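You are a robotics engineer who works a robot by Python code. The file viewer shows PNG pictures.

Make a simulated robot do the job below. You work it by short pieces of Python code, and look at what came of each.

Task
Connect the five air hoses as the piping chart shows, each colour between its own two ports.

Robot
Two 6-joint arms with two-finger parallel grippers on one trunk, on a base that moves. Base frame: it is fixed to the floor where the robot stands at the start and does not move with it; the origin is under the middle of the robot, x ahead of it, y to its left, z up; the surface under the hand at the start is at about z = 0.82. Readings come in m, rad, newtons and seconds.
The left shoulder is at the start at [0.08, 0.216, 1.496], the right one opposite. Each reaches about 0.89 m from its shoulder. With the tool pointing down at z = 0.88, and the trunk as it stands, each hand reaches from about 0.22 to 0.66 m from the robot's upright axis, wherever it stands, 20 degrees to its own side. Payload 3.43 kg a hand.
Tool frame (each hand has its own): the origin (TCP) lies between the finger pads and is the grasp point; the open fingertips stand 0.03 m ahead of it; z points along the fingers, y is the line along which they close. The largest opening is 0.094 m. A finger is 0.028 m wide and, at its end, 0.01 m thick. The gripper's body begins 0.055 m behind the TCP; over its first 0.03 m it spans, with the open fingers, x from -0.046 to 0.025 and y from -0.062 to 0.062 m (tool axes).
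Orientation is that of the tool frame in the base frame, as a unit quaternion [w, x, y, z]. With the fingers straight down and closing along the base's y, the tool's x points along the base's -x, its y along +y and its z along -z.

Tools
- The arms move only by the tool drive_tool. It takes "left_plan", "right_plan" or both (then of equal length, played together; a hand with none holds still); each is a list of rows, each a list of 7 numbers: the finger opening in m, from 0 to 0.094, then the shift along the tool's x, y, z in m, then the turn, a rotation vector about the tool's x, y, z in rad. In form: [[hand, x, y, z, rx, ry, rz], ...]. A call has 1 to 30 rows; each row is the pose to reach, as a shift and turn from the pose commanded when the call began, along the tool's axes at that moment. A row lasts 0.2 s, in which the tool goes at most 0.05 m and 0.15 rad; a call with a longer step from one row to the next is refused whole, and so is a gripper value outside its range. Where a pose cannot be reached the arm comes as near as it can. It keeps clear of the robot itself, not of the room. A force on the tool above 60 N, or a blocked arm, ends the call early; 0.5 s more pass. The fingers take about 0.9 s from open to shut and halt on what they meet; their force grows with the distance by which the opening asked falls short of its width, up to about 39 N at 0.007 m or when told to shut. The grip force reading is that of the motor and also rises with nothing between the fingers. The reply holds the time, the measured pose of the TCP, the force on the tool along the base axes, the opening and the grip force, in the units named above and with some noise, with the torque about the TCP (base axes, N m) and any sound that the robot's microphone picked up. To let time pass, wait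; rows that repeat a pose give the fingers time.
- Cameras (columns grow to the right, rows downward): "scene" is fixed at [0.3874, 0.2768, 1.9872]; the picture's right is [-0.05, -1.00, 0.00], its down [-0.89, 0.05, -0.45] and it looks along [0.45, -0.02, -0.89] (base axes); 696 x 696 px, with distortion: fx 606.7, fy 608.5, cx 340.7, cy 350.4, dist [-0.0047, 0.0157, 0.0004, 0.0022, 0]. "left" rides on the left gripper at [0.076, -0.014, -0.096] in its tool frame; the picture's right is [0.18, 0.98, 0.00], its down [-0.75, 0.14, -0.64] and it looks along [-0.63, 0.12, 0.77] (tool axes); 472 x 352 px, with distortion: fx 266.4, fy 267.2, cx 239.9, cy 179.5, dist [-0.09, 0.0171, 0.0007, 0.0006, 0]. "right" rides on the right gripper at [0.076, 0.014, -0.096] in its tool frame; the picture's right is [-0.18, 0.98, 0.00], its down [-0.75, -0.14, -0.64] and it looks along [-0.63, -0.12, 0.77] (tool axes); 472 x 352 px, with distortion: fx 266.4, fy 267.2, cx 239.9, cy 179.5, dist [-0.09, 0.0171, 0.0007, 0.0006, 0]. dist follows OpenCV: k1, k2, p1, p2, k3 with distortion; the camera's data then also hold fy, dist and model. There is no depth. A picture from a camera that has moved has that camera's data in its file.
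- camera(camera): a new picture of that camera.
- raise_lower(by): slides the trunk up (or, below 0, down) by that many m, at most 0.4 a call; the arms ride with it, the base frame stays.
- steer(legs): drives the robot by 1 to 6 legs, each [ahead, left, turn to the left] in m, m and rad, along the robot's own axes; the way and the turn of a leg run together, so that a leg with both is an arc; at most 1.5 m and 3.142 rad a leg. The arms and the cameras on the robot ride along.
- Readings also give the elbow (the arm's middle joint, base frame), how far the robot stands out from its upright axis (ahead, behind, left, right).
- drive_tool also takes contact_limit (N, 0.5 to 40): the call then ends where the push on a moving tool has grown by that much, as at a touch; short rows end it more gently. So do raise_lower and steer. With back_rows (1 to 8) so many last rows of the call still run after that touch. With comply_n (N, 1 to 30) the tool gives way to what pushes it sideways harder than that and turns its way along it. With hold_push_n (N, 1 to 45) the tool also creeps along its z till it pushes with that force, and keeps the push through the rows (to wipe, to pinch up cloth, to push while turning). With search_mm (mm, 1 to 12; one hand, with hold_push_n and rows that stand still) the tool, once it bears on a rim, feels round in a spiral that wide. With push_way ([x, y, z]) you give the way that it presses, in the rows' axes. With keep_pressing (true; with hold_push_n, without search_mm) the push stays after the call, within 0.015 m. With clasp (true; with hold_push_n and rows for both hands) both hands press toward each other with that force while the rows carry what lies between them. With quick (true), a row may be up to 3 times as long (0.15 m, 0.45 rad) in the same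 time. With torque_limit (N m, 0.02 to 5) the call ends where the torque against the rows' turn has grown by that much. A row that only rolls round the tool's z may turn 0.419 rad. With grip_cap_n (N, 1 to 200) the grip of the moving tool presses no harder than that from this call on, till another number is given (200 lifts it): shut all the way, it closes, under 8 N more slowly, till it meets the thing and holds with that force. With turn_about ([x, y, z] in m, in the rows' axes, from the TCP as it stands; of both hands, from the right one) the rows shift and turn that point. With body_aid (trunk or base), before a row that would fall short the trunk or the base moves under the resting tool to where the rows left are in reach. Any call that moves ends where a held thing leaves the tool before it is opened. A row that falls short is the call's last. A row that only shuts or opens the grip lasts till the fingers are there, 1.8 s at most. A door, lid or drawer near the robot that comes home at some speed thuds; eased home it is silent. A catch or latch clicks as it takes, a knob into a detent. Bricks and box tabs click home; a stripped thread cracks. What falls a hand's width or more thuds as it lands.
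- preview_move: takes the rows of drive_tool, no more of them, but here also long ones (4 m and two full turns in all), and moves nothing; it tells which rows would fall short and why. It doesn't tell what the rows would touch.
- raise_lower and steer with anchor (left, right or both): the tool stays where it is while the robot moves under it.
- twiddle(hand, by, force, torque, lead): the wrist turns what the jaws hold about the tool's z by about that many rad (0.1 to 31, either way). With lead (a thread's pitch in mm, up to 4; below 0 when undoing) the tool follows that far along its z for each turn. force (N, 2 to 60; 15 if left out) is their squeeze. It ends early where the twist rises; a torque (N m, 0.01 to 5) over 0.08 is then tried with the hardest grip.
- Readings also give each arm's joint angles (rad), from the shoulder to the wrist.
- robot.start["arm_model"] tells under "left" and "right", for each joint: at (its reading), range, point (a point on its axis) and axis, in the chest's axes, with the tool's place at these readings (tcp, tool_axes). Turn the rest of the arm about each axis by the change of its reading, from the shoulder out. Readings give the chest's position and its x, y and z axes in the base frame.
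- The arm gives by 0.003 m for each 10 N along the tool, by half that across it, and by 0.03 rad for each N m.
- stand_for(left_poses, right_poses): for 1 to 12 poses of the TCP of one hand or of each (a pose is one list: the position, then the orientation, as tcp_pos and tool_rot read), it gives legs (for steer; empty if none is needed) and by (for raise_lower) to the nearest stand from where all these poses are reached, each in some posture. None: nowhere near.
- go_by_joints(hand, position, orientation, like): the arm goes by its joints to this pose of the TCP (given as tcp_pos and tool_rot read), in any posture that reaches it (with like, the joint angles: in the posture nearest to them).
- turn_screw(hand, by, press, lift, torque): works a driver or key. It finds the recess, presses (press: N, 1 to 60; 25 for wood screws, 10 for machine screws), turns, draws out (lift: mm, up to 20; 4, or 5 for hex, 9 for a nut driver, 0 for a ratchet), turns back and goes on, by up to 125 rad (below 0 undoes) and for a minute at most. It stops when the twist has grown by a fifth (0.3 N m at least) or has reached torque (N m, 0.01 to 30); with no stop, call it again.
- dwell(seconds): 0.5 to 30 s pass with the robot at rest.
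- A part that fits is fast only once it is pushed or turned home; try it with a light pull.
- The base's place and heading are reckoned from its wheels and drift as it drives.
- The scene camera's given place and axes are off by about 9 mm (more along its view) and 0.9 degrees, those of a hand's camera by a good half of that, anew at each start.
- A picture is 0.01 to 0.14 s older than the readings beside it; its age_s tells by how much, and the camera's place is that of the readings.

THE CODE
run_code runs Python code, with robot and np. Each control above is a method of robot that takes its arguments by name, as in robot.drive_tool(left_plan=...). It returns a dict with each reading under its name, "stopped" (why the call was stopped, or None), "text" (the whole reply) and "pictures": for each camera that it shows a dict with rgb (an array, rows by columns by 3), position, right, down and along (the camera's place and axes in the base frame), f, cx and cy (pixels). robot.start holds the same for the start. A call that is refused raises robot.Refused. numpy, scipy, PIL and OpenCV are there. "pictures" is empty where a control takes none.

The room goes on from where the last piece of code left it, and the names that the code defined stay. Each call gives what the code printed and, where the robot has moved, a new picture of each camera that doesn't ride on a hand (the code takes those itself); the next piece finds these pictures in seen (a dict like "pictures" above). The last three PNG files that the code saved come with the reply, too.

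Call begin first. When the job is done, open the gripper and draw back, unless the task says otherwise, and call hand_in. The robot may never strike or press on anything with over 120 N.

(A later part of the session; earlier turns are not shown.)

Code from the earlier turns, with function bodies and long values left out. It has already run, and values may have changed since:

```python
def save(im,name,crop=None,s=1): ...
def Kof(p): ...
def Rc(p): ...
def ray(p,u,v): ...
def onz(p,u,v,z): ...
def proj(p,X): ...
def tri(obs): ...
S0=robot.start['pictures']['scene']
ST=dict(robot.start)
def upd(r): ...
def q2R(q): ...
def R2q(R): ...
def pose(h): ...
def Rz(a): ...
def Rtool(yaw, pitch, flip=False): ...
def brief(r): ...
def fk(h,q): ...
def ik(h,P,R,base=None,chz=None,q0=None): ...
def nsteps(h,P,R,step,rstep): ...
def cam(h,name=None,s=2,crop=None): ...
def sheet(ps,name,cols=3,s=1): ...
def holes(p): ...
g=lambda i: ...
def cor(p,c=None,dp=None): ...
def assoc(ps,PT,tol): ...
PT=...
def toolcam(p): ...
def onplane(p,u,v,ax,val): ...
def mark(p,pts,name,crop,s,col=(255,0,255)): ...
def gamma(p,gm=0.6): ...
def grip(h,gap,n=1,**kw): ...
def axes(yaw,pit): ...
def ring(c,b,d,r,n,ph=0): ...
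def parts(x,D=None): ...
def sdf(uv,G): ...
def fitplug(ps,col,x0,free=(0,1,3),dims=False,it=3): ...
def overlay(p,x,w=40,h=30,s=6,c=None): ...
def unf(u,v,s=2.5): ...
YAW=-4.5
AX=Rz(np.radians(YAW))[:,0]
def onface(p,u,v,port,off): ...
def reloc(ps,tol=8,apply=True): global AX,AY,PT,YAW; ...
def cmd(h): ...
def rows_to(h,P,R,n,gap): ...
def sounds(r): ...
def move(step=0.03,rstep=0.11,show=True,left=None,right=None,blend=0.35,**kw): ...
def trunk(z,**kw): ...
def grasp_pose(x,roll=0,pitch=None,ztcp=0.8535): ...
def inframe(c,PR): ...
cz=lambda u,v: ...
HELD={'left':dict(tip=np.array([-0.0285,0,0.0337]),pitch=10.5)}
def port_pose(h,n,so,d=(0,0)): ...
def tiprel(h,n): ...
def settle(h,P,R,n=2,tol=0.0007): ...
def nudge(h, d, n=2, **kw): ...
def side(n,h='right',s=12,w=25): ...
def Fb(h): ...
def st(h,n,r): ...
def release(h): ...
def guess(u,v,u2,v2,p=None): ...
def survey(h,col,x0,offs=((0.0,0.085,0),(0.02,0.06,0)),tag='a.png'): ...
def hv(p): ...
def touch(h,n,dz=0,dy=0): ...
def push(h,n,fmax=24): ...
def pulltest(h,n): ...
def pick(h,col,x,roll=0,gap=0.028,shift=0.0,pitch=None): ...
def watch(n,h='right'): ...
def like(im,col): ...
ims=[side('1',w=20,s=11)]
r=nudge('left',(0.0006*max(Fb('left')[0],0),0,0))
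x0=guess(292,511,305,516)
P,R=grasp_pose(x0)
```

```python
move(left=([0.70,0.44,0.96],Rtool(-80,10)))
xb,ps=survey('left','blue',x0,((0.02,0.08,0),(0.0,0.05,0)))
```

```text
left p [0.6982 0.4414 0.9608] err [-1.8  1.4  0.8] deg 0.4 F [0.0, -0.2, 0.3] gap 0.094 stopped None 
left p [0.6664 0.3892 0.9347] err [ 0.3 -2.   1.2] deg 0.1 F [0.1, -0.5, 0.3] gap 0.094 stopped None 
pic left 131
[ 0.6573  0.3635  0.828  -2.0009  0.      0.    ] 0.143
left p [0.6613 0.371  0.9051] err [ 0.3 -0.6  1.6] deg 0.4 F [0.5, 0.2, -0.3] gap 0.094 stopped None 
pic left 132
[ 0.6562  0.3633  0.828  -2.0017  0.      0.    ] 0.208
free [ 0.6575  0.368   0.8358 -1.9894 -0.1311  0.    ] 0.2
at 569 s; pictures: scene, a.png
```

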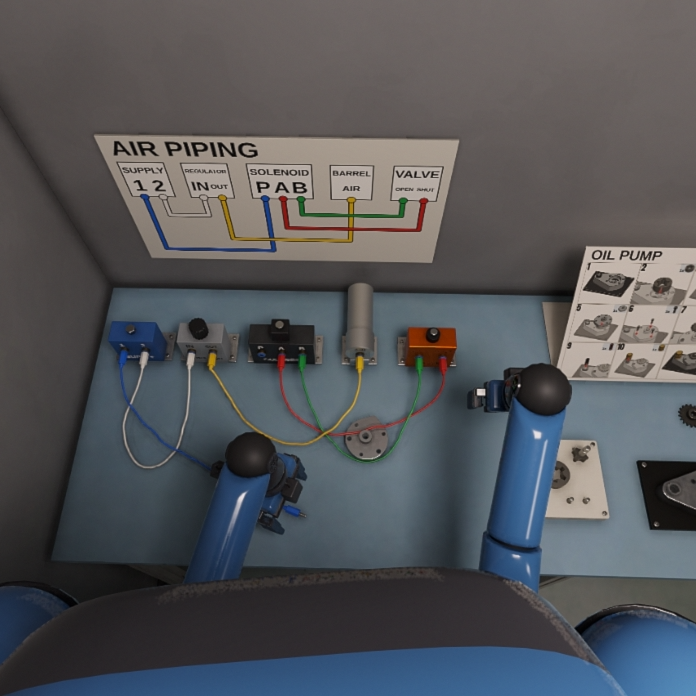

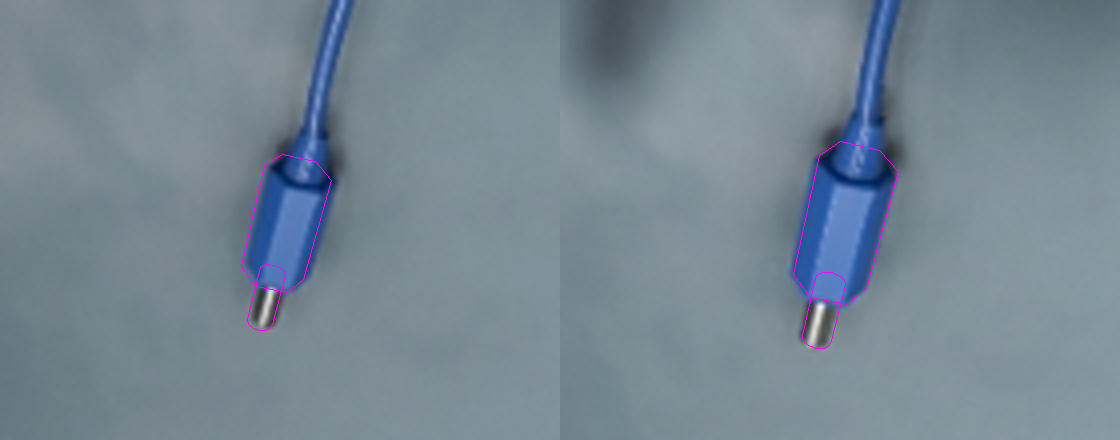

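```python
x=pick('left','blue',xb,gap=0.032)
if x is not None and 0.011<ST['left_finger_gap']<0.015:
    move(left=([0.71,0.40,0.93],Rtool(-95,10)),step=0.012)
    move(left=([0.80,0.42,0.955],Rtool(-50,10)),step=0.015)
    move(left=([0.89,0.423,0.94],Rtool(YAW,10)),step=0.015)
    move(right=([0.82,0.14,1.01],Rtool(60,25)))
    watch('P')
    move(left=port_pose('left','P',0.022,(0.0003,0.0014)),step=0.008,contact_limit=5)
    move(left=port_pose('left','P',0.007,(0.0003,0.0014)),step=0.004);print(tiprel('left','P'))
    save(side('P',w=40,s=10),'b.png');cam('left','c.png')
```

```text
left gap 0.0325 force 0.2 F [0.2, -0.3, 0.1] stopped None
left p [0.6619 0.3754 0.8711] err [0.4 0.4 0.1] deg 0.1 F [0.2, -0.5, 0.5] gap 0.0325 stopped None 
pic left 133
refit [ 0.6555  0.3628  0.828  -2.0007  0.      0.    ] 0.12394104184892113
left p [0.6581 0.3705 0.8527] err [-1.3 -0.8 -0.3] deg 0.2 F [0.1, 0.5, 0.2] gap 0.0325 stopped None 
pic left 134
left gap 0.0132 force 39.1 F [-0.4, -0.3, 0.3] stopped None
closed at [0.6583 0.3704 0.8525] [-0.1, 0.0, 0.8]
pred [-0.0299  0.0007  0.0306] [-0.9849  0.0022  0.173 ]
left p [0.6591 0.3709 0.8716] err [ 0.8  0.5 -0.9] deg 0.2 F [0.2, -0.1, -0.1] gap 0.0132 stopped None 
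pic left 135
{'tip': array([-0.0299,  0.    ,  0.0306]), 'pitch': np.float64(9.962452689724259)}
left p [0.7082 0.4004 0.9289] err [-1.8  0.4 -1.1] deg 0.2 F [0.5, 1.1, 0.3] gap 0.0132 stopped None 
left p [0.8005 0.4218 0.9553] err [0.5 1.8 0.3] deg 0.4 F [-0.4, -0.3, -0.2] gap 0.0132 stopped None 
left p [0.8907 0.4219 0.9404] err [ 0.7 -1.1  0.4] deg 0.2 F [0.2, 0.0, -0.2] gap 0.0132 stopped None 
right p [0.8192 0.1406 1.0098] err [-0.8  0.6 -0.2] deg 0.3 F [-0.7, -0.5, -0.6] gap 0.0938 stopped None 
right p [0.874  0.2627 0.9533] err [-0.9 -0.4 -0.6] deg 0.3 F [-0.2, 0.6, 0.4] gap 0.0938 stopped None 
left p [0.906  0.4207 0.9076] err [ 0.4 -0.8 -0.7] deg 0.2 F [0.8, 0.4, 0.0] gap 0.0132 stopped None 
left p [0.9209 0.4196 0.9096] err [ 0.3 -0.7  1.3] deg 0.2 F [0.0, 0.3, -0.2] gap 0.0132 stopped None 
[-6.6809 -0.5116  2.6929]
pic right 136
pic left 137
at 590 s; pictures: scene, a.png, b.png, c.png
```

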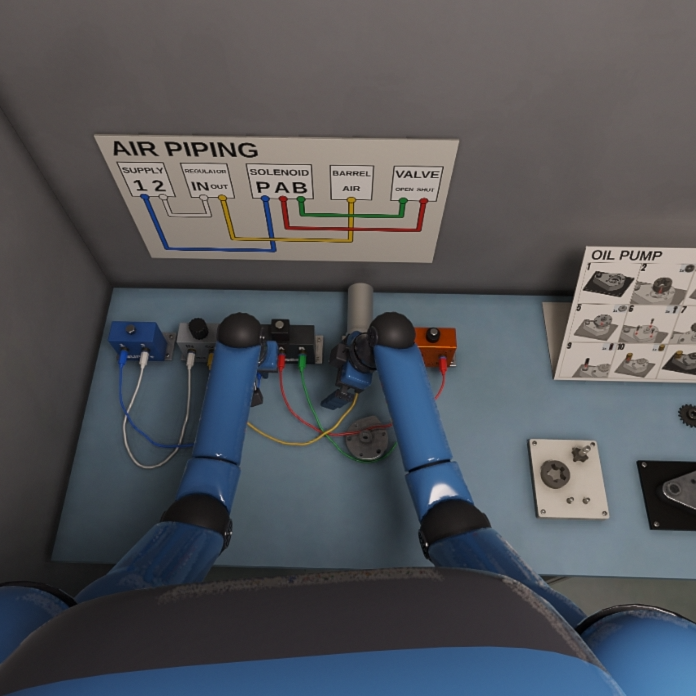

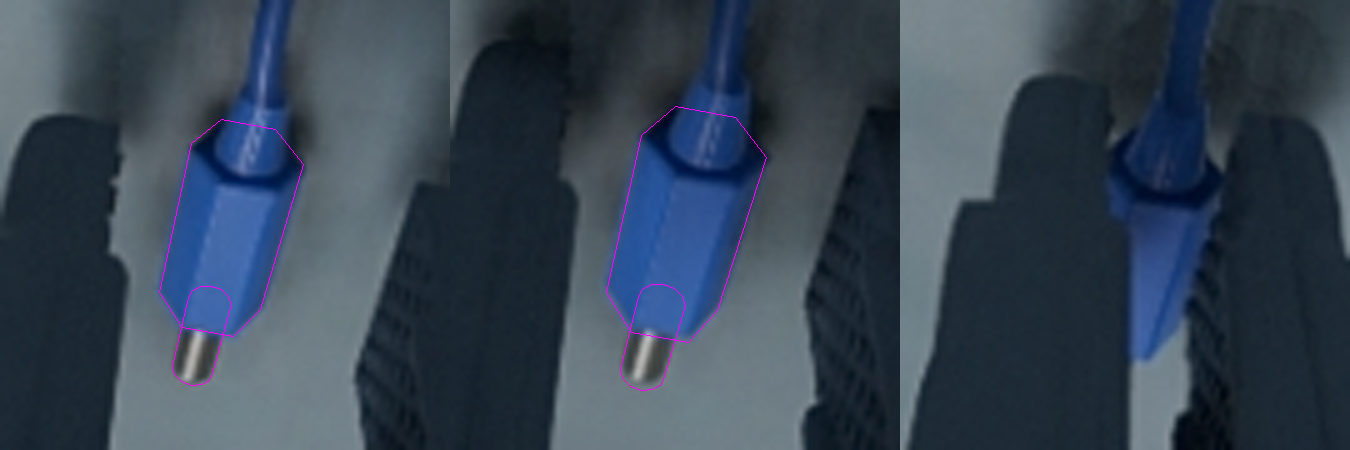

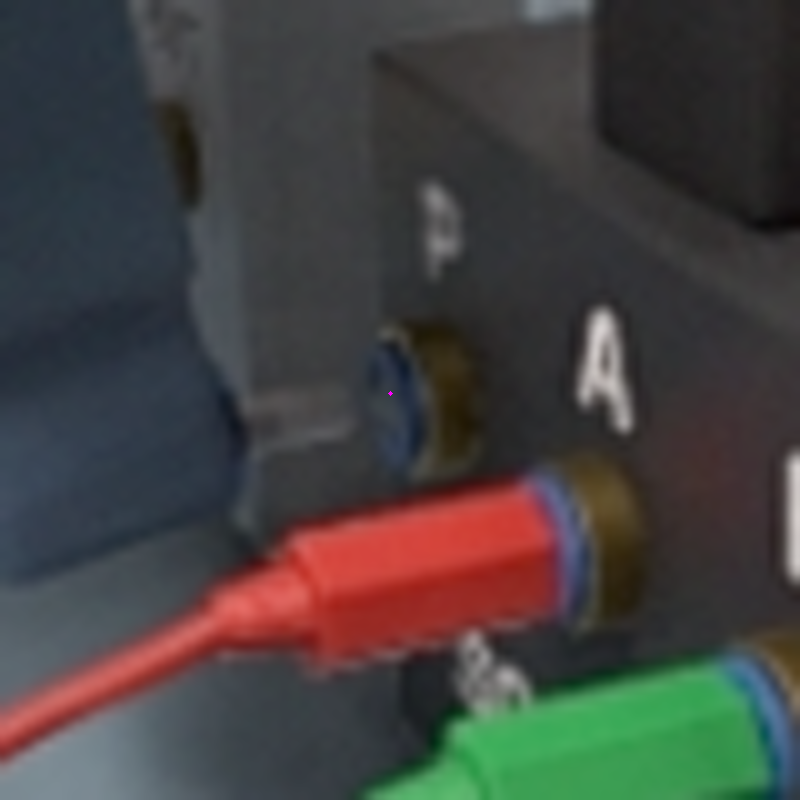

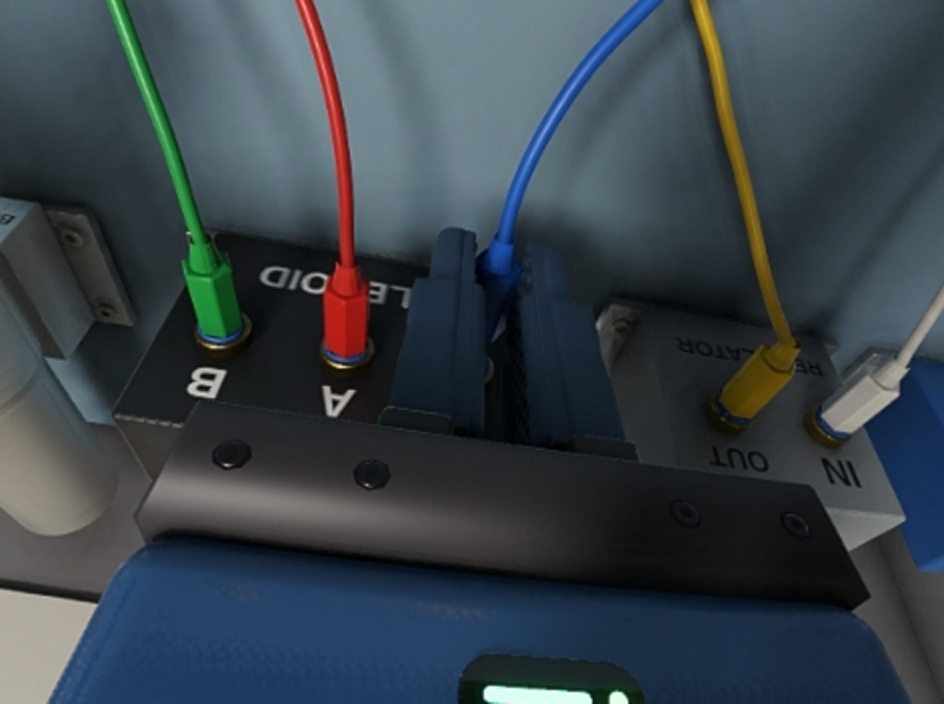

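```python
d=touch('left','P',dz=0,dy=0.0003)
if push('left','P'): print('holds',pulltest('left','P'))
save(side('P',w=40,s=10),'b.png')
```

```text
[-3.9  1.4  1.6] [-0.4 -0.6  0.4] [-0.01, 0.02, -0.02] 0.0132  
[-0.7  0.   1.2] [ 0.3 -0.7 -2.6] [-0.05, 0.08, -0.06] 0.0132 stopped in row 6 (left hand): the force on the tool changed by as much as was asked; the commanded pose now lies on the row's line, as far along as the tool got 
[-0.2  0.3  0.9] [-2.3 -2.5 -1.9] [-0.06, 0.11, -0.09] 0.0132  
[1.6 0.1 0.2] [-4.3 -3.1 -0.9] [-0.12, 0.16, -0.11] 0.0132  
[4.1 0.4 0.3] [-5.2 -1.1 -0.1] [-0.03, 0.15, -0.04] 0.0132  
[4.5 0.3 0.3] [-5.3 -1.7 -2.8] [-0.03, 0.24, -0.07] 0.0132  
[5.  1.5 2.4] [-8.4 -1.7 -1.3] [-0.02, 0.28, -0.09] 0.0132  
[ 5.9 -0.3  1.5] [-11.2  -2.6   0. ] [-0.07, 0.29, -0.1] 0.0132  
[ 6.4 -0.3  1.5] [-13.3  -2.8   1.6] [-0.03, 0.31, -0.06] 0.0132  
[10.5  0.2  1.5] [-12.3  -1.3   0.1] [0.06, 0.31, -0.04] 0.0132  ['heard: snap']
[11.   0.2  1. ] [-14.3  -0.5  -1.9] [0.01, 0.31, -0.03] 0.0132  
pull: [9.7 0.  1.7] [ 5.2 -0.3 -2.8] [0.0, -0.02, 0.04] 0.0132  
[9.6 0.1 1.4] [-1.4  0.2 -2.7] [0.02, 0.09, 0.0] 0.0132  
holds True
pic right 138
at 602 s; pictures: scene, b.png
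```

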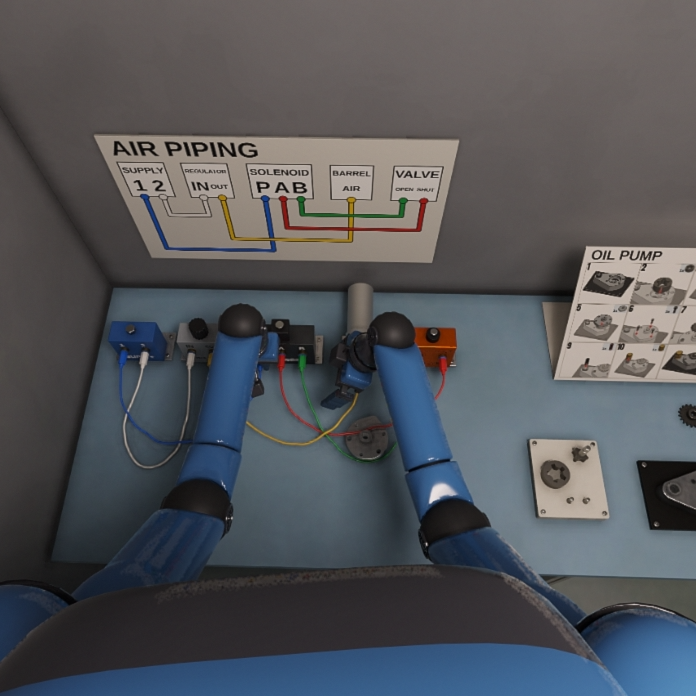

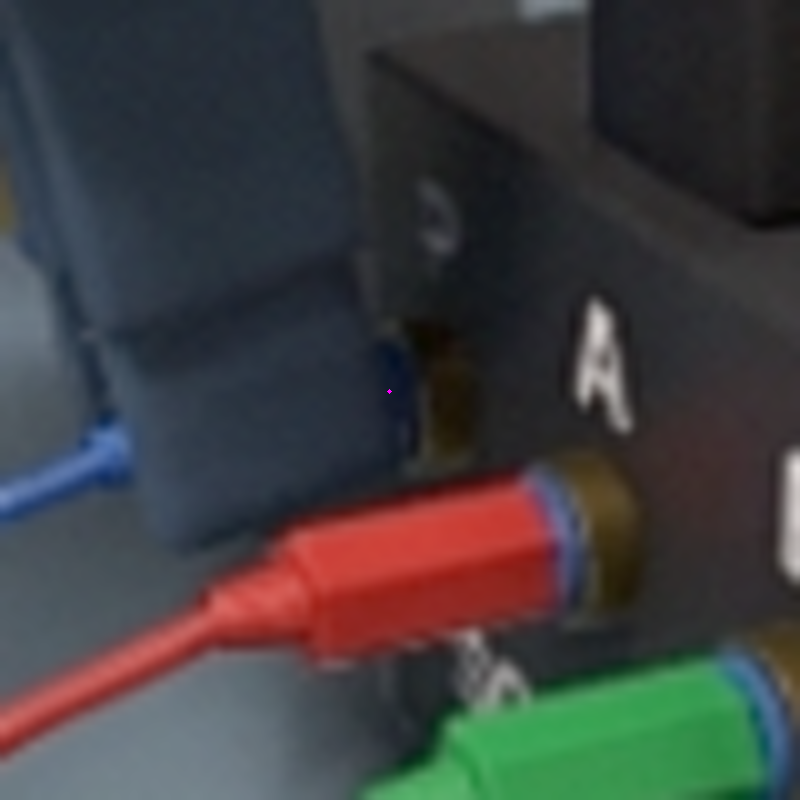

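```python
release('left');i0=side('P',w=50,s=6)
grip('left',0.094)
move(right=([0.82,0.12,1.02],Rtool(30,18)),show=False)
move(right=([0.78,-0.02,1.02],Rtool(YAW,18)),show=False)
ims=[]
def view(h,P,ns):
    move(**{h:(P,Rtool(YAW,0))},show=False);p=cam(h);uv=proj(cor(p),np.mean([PT[n] for n in ns],0)-0.01*AX)[0].astype(int)
    ims.append(mark(gamma(p,.75),[],None,(uv[0]-75,uv[1]-50,uv[0]+75,uv[1]+50),3)[::-1,::-1])
view('left',[0.90,0.385,1.0],['P','A','B'])
view('left',[0.91,0.55,1.0],['IN','OUT'])
view('left',[0.91,0.665,1.0],['1','2'])
move(left=([0.76,0.52,1.03],Rtool(YAW,18)),show=False)
view('right',[0.885,0.215,1.0],['AIR'])
view('right',[0.875,0.07,1.0],['OPEN','SHUT'])
move(right=([0.74,0.04,1.04],Rtool(YAW,20)),show=False)
sheet([ims[2],ims[1],ims[0],ims[3],ims[4]],'a.png',3);save(i0,'b.png')
brief(ST)
```

```text
left gap 0.0264 force 0.0 F [1.8, 0.2, 0.4] stopped None
left p [0.8968 0.4214 0.9795] err [-0.6  0.2 -0.1] deg 0.0 F [0.6, 0.1, -0.5] gap 0.0264 stopped None 
pic right 139
left gap 0.0938 force 0.2 F [-0.4, 0.0, 0.6] stopped None
pic left 140
pic left 141
pic left 142
pic right 143
pic right 144
t=623.0 stopped=None
 left p=[0.7608 0.5212 1.0293] F=[-0.4, 0.4, -0.1] T=[-0.02, -0.01, 0.0] gap=0.0938 g=0.0
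 right p=[0.7383 0.0392 1.0379] F=[-0.3, 1.0, 1.3] T=[-0.01, -0.01, 0.01] gap=0.0938 g=0.0
at 623 s; pictures: scene, a.png, b.png
```

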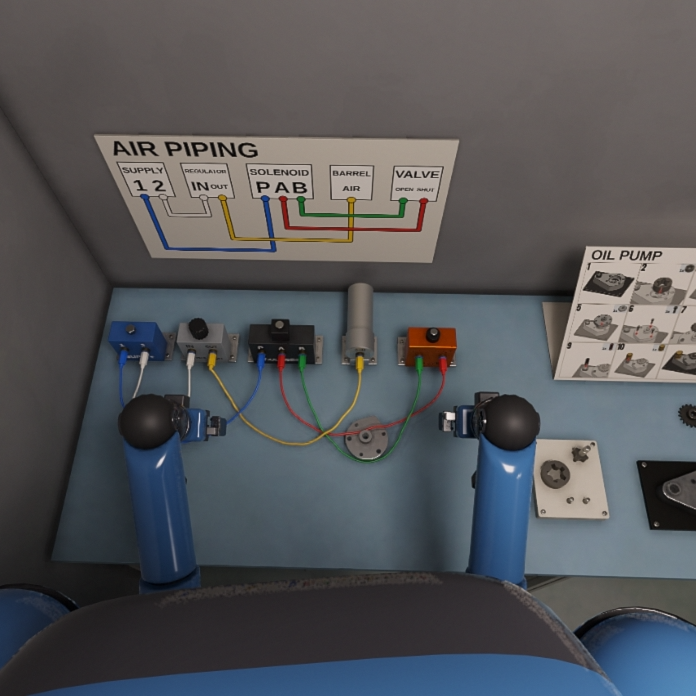

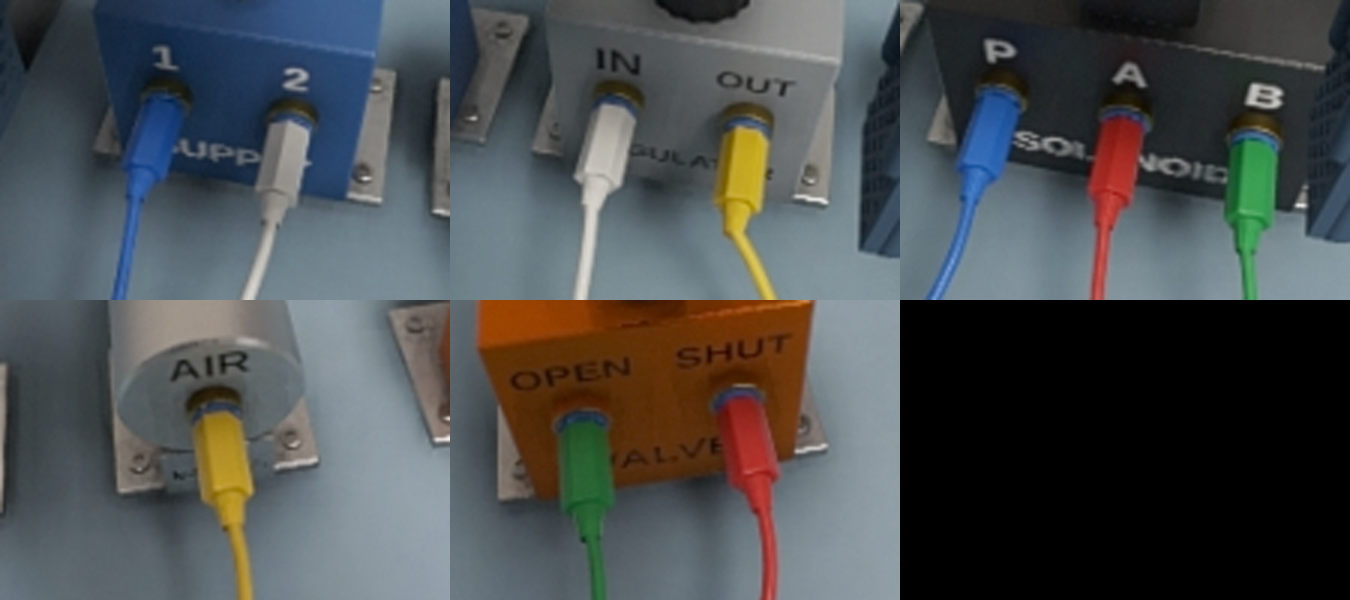

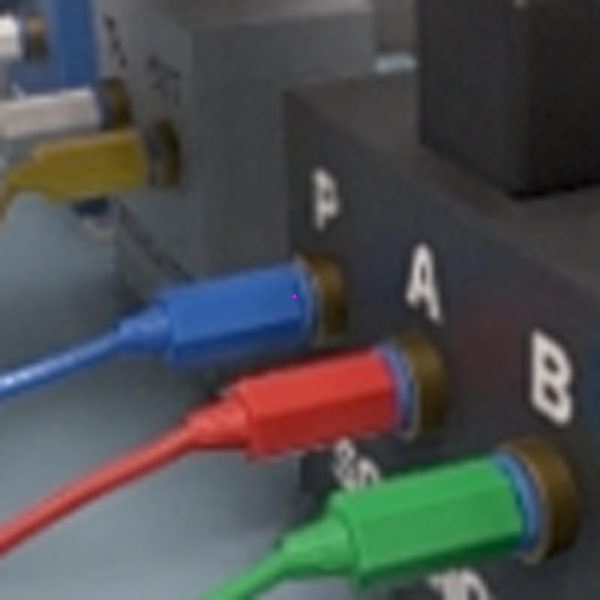

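```python
r=upd(robot.steer(legs=[[-0.25,0,0]]));print(r['stopped'],r['robot x, y, heading'])
r=upd(robot.dwell(seconds=3));print(sounds(r))
p=cam('scene')
sheet([S0['rgb'][240:590,40:696],p['rgb'][240:590,40:696]],'a.png',1,s=1.8)
```

```text
None [0.0398, 0.3245, -0.099]
[]
pic scene 145
at 628 s; pictures: scene, a.png
```

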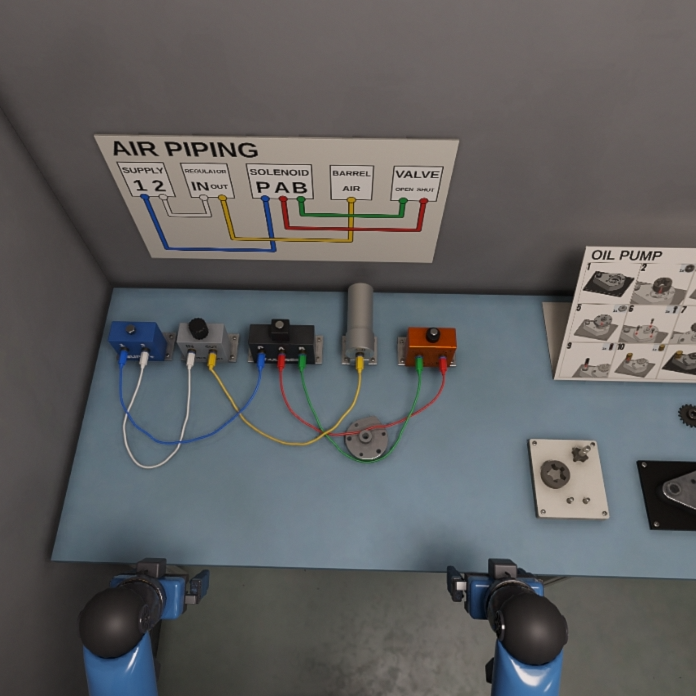

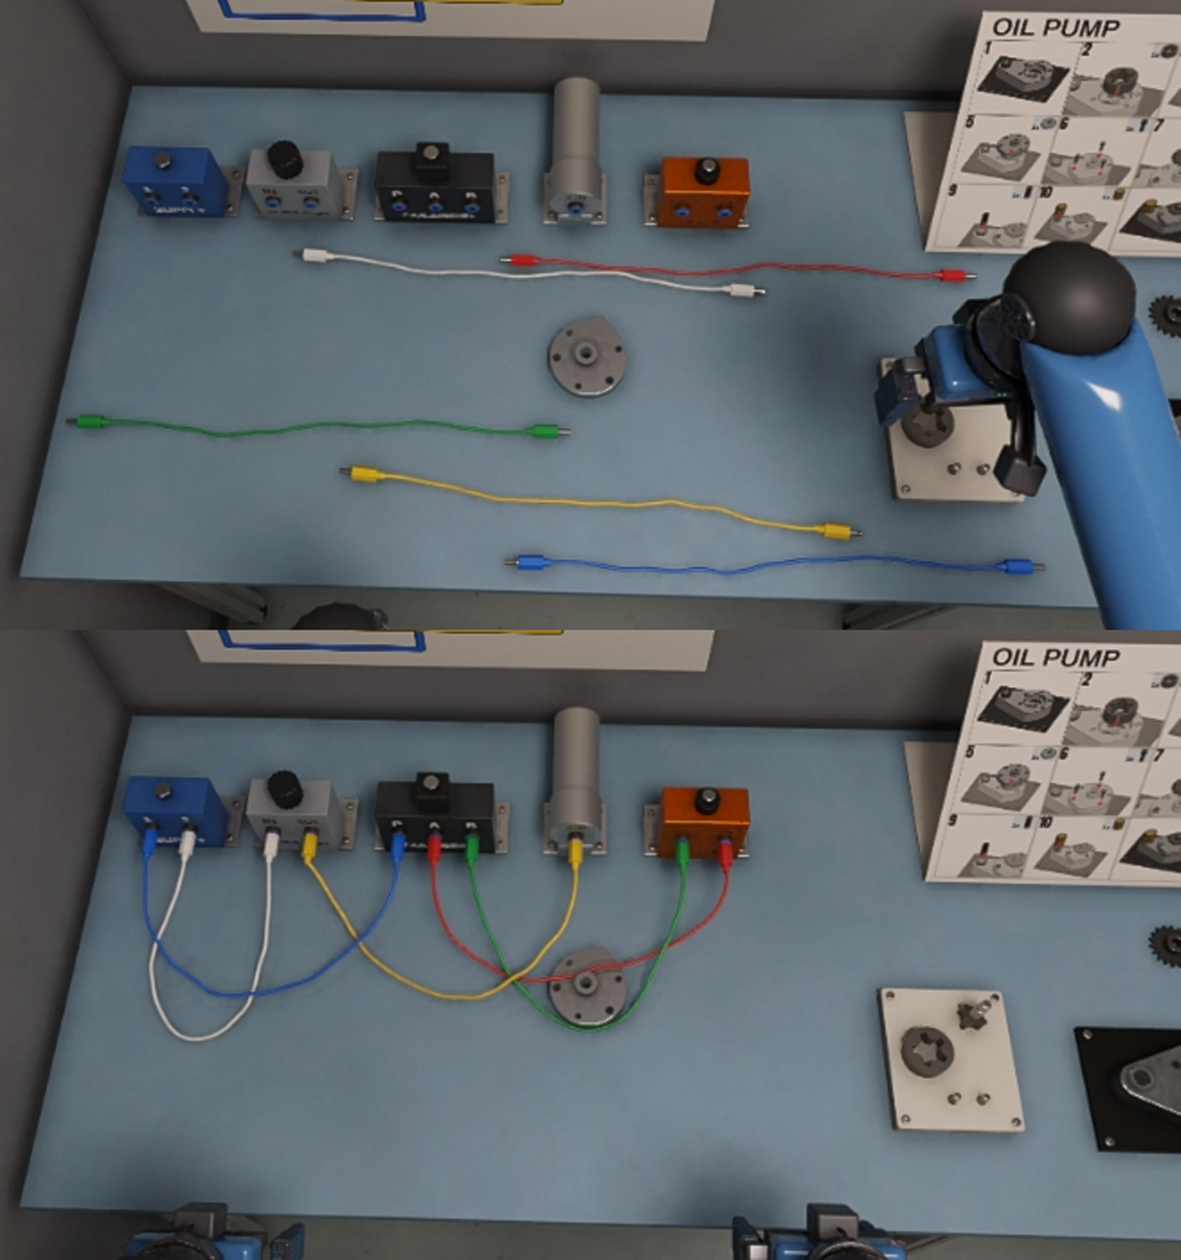

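Request:
hand_in()

```text
Handed in.
```

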